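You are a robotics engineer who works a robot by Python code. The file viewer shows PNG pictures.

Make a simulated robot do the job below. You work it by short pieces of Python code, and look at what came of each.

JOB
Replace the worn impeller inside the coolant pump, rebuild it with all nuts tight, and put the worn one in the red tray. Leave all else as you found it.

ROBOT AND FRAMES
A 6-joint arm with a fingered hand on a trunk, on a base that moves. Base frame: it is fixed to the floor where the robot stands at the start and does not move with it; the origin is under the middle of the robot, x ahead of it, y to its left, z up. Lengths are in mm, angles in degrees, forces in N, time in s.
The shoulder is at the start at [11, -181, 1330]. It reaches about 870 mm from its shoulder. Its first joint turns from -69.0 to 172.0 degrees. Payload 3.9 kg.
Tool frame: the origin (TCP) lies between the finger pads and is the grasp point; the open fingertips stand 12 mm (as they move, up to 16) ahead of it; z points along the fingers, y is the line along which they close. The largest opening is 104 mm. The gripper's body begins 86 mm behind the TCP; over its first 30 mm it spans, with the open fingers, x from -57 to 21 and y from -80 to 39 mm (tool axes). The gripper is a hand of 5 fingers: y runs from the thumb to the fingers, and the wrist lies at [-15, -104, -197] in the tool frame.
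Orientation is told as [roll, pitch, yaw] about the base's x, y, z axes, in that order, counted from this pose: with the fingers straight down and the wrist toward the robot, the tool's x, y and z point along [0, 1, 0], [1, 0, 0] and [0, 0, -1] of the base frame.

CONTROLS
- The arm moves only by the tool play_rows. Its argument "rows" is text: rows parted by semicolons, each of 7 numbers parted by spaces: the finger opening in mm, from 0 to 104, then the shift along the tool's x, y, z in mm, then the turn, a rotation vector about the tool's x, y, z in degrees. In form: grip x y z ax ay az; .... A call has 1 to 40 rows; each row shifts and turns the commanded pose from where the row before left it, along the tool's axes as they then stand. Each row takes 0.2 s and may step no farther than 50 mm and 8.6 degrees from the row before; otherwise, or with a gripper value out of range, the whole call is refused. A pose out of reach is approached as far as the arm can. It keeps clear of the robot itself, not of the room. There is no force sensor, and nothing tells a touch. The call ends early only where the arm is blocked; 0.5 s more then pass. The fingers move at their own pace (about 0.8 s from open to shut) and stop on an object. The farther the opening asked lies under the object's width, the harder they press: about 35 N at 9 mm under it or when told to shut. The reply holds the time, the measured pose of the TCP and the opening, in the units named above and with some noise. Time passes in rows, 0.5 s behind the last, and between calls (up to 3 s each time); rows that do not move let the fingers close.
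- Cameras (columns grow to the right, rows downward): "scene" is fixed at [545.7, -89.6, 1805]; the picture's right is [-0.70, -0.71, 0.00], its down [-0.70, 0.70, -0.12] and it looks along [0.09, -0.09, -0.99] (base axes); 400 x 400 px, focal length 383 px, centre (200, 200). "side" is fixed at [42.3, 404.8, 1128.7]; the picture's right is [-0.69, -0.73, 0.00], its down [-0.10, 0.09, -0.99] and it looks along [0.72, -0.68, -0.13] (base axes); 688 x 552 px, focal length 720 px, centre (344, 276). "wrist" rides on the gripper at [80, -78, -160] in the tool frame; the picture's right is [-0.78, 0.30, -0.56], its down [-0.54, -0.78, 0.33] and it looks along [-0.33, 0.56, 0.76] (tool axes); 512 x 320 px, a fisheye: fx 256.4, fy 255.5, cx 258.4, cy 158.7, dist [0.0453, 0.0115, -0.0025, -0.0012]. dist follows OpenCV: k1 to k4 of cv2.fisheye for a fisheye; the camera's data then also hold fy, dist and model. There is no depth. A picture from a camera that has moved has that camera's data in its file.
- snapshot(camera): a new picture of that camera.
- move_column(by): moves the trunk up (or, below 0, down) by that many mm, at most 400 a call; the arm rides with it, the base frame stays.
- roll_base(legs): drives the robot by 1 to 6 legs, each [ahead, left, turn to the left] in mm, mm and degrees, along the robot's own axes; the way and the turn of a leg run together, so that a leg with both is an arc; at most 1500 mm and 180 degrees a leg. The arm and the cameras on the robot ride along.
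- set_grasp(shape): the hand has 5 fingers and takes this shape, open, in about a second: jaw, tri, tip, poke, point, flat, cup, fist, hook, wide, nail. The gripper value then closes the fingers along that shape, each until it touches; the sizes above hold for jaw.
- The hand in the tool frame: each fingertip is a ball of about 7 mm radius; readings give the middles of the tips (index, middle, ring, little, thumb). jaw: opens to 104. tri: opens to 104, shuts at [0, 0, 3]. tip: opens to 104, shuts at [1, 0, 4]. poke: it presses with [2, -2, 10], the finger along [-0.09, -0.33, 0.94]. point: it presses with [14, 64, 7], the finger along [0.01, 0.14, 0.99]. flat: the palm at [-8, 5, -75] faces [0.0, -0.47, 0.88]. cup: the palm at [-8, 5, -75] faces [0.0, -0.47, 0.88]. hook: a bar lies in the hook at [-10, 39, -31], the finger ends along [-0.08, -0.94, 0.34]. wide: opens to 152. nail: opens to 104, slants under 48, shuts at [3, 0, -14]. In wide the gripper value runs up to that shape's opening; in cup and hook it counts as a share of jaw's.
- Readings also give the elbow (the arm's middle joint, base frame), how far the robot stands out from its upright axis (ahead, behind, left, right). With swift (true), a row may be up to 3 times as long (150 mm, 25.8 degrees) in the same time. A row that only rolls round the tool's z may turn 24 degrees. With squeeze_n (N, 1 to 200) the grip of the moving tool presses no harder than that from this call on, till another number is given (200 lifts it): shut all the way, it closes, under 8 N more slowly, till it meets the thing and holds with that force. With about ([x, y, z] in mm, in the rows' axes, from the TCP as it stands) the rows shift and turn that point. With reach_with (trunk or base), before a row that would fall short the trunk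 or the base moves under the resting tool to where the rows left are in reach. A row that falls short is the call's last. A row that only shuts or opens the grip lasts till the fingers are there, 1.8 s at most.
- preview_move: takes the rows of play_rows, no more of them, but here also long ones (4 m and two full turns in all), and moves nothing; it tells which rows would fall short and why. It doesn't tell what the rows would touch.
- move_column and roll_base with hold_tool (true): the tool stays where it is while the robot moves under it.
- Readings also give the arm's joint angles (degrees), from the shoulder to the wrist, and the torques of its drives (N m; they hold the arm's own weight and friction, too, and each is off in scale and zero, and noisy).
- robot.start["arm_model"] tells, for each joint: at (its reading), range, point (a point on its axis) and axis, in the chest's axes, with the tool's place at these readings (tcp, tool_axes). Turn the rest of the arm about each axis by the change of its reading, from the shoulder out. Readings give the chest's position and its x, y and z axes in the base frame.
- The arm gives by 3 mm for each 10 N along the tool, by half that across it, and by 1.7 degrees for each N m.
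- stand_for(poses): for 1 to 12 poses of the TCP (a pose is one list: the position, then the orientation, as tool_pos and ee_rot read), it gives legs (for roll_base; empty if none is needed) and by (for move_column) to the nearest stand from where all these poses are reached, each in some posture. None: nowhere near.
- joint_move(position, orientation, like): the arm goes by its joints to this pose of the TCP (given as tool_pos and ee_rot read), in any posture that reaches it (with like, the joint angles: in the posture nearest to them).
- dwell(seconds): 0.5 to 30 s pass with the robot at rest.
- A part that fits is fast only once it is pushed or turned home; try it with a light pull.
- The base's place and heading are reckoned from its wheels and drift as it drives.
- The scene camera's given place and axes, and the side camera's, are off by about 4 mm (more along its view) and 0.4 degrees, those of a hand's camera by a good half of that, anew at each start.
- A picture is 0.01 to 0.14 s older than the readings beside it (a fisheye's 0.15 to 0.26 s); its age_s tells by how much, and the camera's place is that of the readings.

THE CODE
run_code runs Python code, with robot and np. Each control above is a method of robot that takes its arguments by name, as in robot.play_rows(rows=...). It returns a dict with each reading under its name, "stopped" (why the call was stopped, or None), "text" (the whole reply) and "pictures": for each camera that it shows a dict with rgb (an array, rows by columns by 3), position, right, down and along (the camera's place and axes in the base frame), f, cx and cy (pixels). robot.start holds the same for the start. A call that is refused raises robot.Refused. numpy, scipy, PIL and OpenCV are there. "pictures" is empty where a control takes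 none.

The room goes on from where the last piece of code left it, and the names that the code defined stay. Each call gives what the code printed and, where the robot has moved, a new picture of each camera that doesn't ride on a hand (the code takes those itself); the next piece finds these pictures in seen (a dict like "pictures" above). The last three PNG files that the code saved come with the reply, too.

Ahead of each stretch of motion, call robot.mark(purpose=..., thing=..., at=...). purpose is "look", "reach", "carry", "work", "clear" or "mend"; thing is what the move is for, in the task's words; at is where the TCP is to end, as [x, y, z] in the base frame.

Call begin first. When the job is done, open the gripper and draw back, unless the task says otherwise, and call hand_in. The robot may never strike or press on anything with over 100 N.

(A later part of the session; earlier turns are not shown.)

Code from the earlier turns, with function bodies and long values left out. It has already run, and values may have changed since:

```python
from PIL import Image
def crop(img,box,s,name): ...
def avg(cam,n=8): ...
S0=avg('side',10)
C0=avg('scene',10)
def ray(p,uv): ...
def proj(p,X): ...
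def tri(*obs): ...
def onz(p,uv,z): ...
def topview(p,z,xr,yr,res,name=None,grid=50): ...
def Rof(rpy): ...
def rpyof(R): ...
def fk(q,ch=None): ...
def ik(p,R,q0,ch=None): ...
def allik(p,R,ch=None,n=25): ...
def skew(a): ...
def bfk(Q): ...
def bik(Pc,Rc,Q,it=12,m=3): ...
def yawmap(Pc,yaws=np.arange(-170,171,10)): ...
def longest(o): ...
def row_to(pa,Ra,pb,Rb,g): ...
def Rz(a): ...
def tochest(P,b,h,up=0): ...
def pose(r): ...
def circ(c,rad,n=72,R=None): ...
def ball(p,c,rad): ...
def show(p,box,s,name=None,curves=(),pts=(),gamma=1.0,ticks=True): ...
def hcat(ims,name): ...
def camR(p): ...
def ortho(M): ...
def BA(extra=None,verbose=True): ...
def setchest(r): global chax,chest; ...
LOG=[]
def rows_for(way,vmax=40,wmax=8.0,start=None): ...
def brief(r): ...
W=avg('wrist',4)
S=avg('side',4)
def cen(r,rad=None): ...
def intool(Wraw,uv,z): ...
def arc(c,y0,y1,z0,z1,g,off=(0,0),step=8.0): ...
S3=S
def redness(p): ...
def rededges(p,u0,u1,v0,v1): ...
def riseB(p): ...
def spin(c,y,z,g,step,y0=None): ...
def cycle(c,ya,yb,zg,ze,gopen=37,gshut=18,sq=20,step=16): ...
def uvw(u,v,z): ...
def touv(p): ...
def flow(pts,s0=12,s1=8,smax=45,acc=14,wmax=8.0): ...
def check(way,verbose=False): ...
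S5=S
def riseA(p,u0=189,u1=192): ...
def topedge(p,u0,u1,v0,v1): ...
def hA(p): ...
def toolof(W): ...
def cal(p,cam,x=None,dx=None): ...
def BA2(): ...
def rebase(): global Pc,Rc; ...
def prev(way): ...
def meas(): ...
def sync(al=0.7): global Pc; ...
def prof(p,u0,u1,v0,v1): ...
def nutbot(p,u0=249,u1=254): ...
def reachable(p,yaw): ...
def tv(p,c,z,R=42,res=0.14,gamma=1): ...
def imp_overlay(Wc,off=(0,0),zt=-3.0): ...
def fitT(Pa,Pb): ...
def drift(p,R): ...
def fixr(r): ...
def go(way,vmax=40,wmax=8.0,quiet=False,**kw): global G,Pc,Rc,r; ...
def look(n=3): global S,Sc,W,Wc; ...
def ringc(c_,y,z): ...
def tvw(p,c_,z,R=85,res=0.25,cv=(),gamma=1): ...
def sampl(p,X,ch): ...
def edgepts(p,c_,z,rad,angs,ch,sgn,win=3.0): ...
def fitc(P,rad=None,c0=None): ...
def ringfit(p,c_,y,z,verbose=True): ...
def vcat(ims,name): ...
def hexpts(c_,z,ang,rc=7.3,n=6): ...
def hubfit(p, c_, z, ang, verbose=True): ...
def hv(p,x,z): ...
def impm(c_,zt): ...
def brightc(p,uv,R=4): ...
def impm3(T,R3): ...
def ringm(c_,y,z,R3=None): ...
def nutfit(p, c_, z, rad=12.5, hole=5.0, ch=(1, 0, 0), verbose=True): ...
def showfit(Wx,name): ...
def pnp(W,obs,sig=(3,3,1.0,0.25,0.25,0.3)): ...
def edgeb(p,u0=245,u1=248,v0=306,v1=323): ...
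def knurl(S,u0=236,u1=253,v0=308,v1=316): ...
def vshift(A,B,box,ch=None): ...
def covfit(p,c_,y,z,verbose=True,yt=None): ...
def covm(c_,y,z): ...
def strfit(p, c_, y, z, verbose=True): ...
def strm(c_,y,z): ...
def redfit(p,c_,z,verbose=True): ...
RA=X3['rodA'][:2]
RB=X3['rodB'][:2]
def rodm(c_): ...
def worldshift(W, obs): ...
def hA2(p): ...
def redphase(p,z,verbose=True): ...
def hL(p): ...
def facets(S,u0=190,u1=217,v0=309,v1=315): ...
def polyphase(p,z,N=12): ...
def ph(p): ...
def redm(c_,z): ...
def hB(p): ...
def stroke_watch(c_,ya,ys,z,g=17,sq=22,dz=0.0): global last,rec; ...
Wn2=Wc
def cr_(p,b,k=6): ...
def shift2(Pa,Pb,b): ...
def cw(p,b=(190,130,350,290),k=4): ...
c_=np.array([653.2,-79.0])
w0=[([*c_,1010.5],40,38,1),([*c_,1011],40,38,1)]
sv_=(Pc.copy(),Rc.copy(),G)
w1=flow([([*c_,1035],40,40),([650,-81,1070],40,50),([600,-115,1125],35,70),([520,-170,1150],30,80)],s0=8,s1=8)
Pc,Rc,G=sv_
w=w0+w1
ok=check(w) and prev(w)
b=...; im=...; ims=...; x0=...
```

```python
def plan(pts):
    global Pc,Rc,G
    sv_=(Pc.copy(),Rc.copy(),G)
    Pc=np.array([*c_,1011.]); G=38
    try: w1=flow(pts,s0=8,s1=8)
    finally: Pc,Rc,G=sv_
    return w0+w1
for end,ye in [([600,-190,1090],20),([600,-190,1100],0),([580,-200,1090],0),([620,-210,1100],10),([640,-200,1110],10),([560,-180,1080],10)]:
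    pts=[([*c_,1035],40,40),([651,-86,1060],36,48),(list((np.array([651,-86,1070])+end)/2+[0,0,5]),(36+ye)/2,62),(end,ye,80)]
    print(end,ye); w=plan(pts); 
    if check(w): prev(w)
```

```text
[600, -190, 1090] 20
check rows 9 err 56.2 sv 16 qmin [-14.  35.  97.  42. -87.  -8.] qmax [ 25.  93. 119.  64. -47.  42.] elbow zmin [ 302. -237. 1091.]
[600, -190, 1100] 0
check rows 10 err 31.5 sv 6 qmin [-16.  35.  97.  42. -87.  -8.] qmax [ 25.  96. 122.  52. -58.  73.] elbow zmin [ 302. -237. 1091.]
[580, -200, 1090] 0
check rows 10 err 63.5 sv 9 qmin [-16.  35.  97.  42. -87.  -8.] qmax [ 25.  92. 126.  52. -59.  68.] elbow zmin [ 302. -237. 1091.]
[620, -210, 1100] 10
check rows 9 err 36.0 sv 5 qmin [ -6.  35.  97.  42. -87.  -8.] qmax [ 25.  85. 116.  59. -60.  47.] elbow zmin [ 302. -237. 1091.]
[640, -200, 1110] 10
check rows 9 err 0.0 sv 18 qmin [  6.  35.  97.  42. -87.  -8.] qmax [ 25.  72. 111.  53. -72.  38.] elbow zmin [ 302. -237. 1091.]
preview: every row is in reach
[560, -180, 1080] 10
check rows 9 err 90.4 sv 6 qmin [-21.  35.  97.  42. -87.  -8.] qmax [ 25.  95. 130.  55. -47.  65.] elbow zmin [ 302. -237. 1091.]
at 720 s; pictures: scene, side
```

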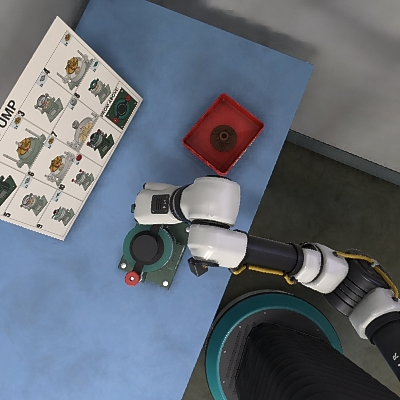

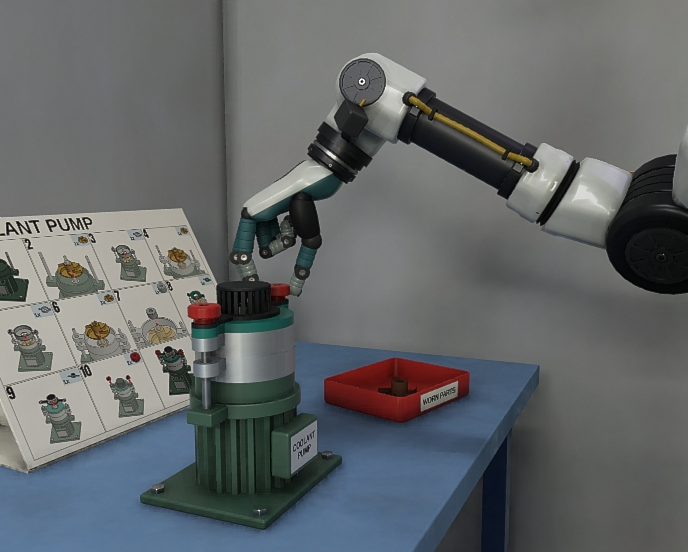

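```python
done=False
for end,ye in [([650,-240,1125],10),([640,-200,1110],10)]:
    pts=[([*c_,1035],40,40),([652,-84,1062],37,48),(list((np.array([652,-84,1080])+end)/2+[0,0,5]),(37+ye)/2,62),(end,ye,80)]
    w=plan(pts)
    if check(w) and prev(w): done=True; break
print(done,end,len(w))
if done:
    robot.mark(purpose='clear', thing='let go of the right red nut and draw back from the pump', at=end)
    go(w,squeeze_n=32); look(8); C=avg('scene',6)
    print('B',hB(S),'A',hA(S),hL(S))
    for nm_,b in dict(nutA=(184,298,218,322),nutB=(270,280,294,298),cage=(222,284,262,312),label=(268,412,320,480),base=(140,480,340,530),ears=(192,335,226,380),coverband=(230,312,292,335),tray=(322,356,472,422),card=(0,215,150,330)).items():
        print(nm_,shift2(S0,S,b))
    b=(180,270,310,420)
    ims=[cr_(p,b,5) for p in (S0,S)]
    im=Image.new('RGB',(sum(i.width for i in ims),ims[0].height)); x0=0
    for i in ims: im.paste(i,(x0,0)); x0+=i.width
    im.save('cmp.png')
    ims=[cr_(p,(0,0,400,400),2) for p in (C0,C)]
    im=Image.new('RGB',(sum(i.width for i in ims),ims[0].height)); x0=0
    for i in ims: im.paste(i,(x0,0)); x0+=i.width
    im.save('cmp2.png')
    Image.fromarray(np.clip(W['rgb'],0,255).astype(np.uint8)).resize((1024,640),Image.LANCZOS).save('w.png')
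```

```text
check rows 10 err 17.5 sv 5 qmin [  1.  35.  97.  42. -88.  -8.] qmax [ 26.  82. 107.  63. -62.  37.] elbow zmin [ 302. -237. 1091.]
check rows 9 err 0.0 sv 18 qmin [  6.  35.  97.  42. -88.  -8.] qmax [ 25.  72. 111.  53. -72.  38.] elbow zmin [ 302. -237. 1091.]
preview: every row is in reach
True [640, -200, 1110] 9
t 722.2 pos [636.37, -202.5, 1117.0] err [-3.6 -2.5  7. ] rot [0.0, -0.3, 9.82] cmd [ 0.  0. 10.] w 77.4 stop None
   tips [[9.1, 46.9, 3.7], [-9.7, 47.2, 4.1], [0.6, -48.0, 3.2]] q [-0.2, 80.8, 0.0, 113.1, 55.9, -65.4, 44.7] tq [8.61, 13.81, 0.17, 0.79, -1.21, 0.35, -0.03]
B [0.15 0.23] A [-0.29  0.19] [-0.08  0.03]
nutA [0.05 0.04]
nutB [0.01 0.01]
cage [0.2 0.1]
label [0.01 0.01]
base [0.01 0.01]
ears [0.21 0.16]
coverband [0.02 0.14]
tray [-0.    0.08]
card [0. 0.]
at 722 s; pictures: scene, side, cmp.png, cmp2.png, w.png
```

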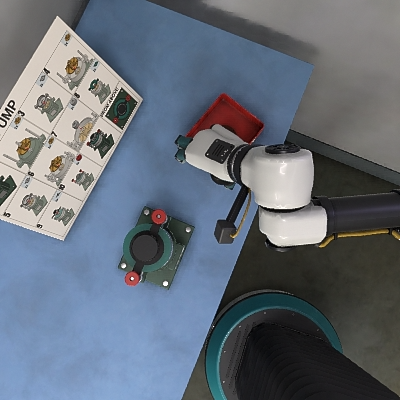

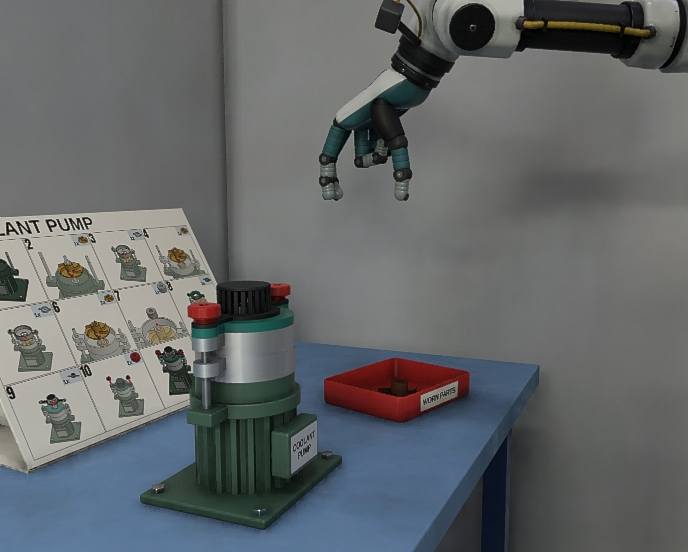

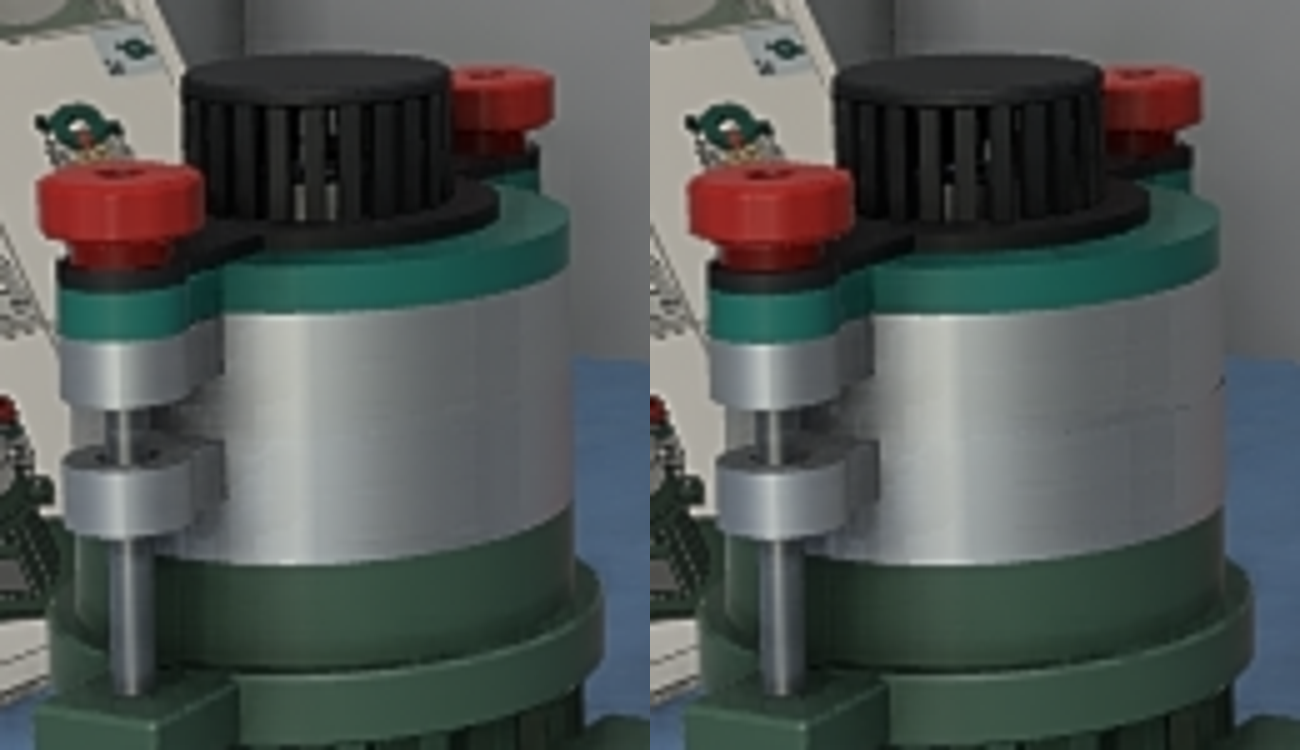

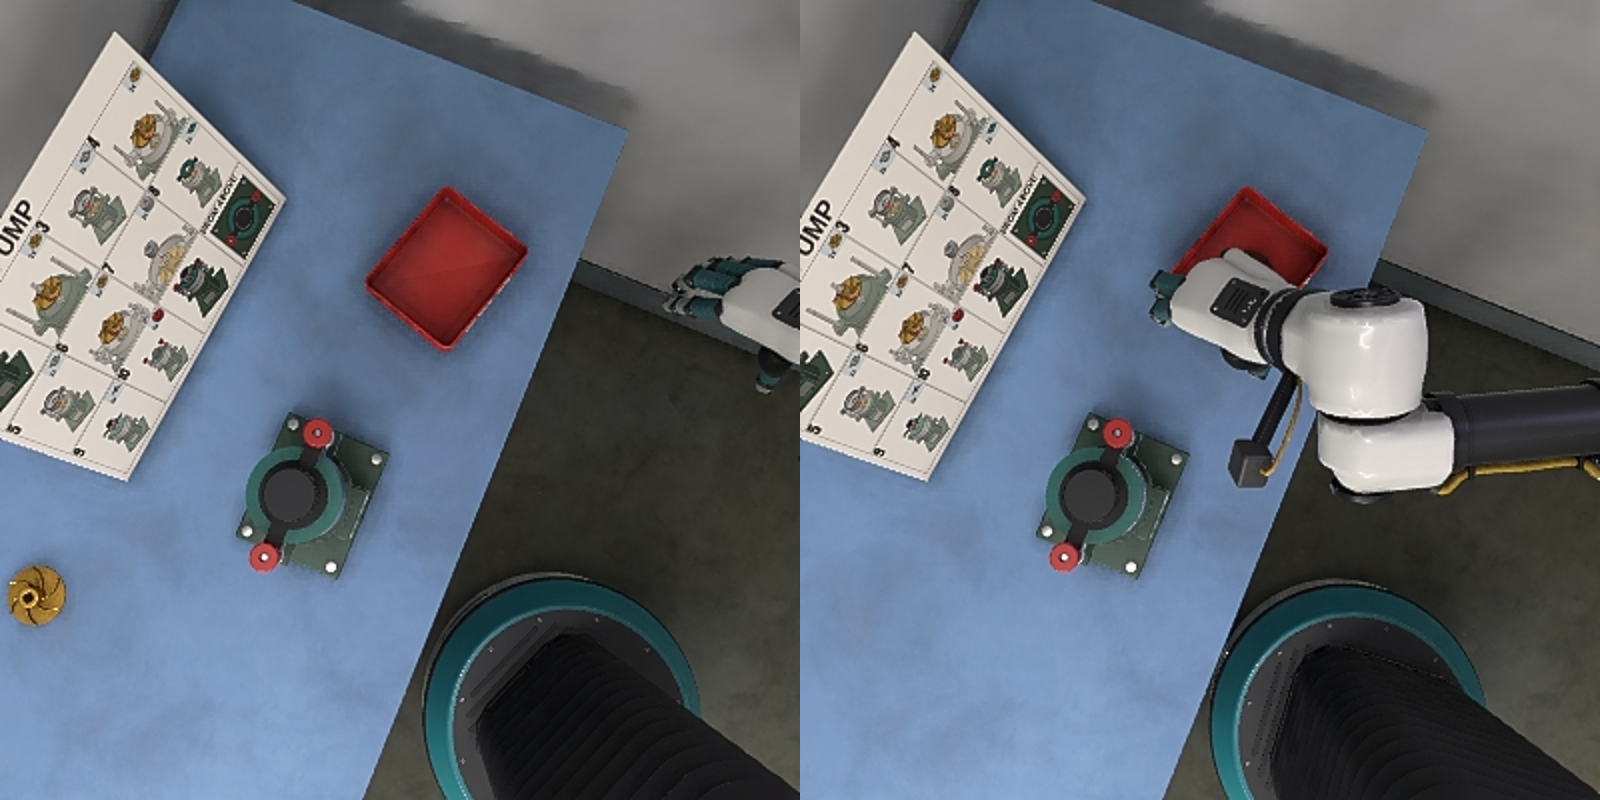

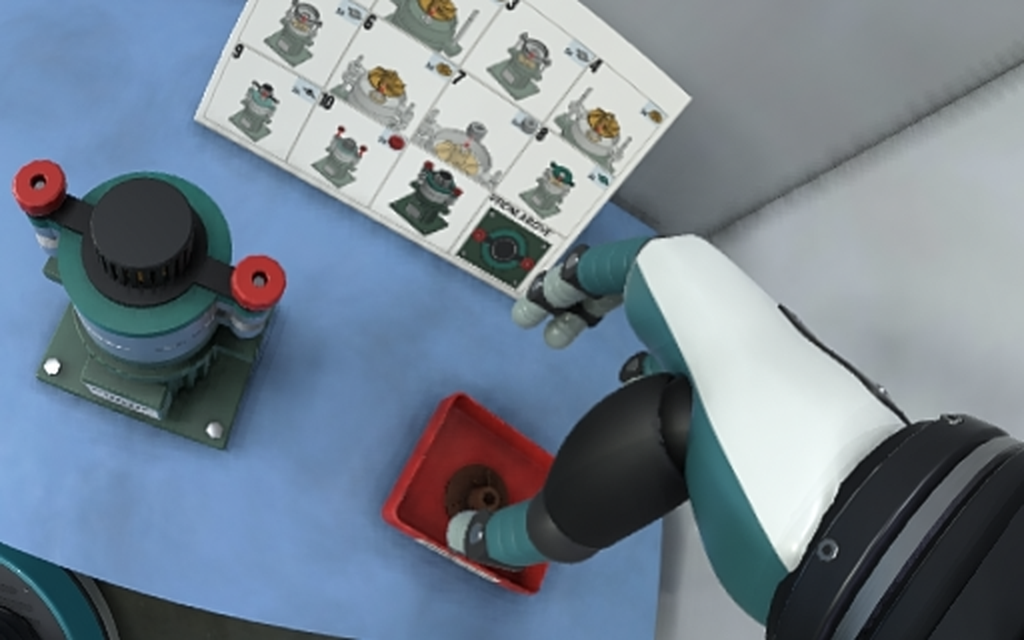

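Request:
hand_in()

```text
Handed in.
```

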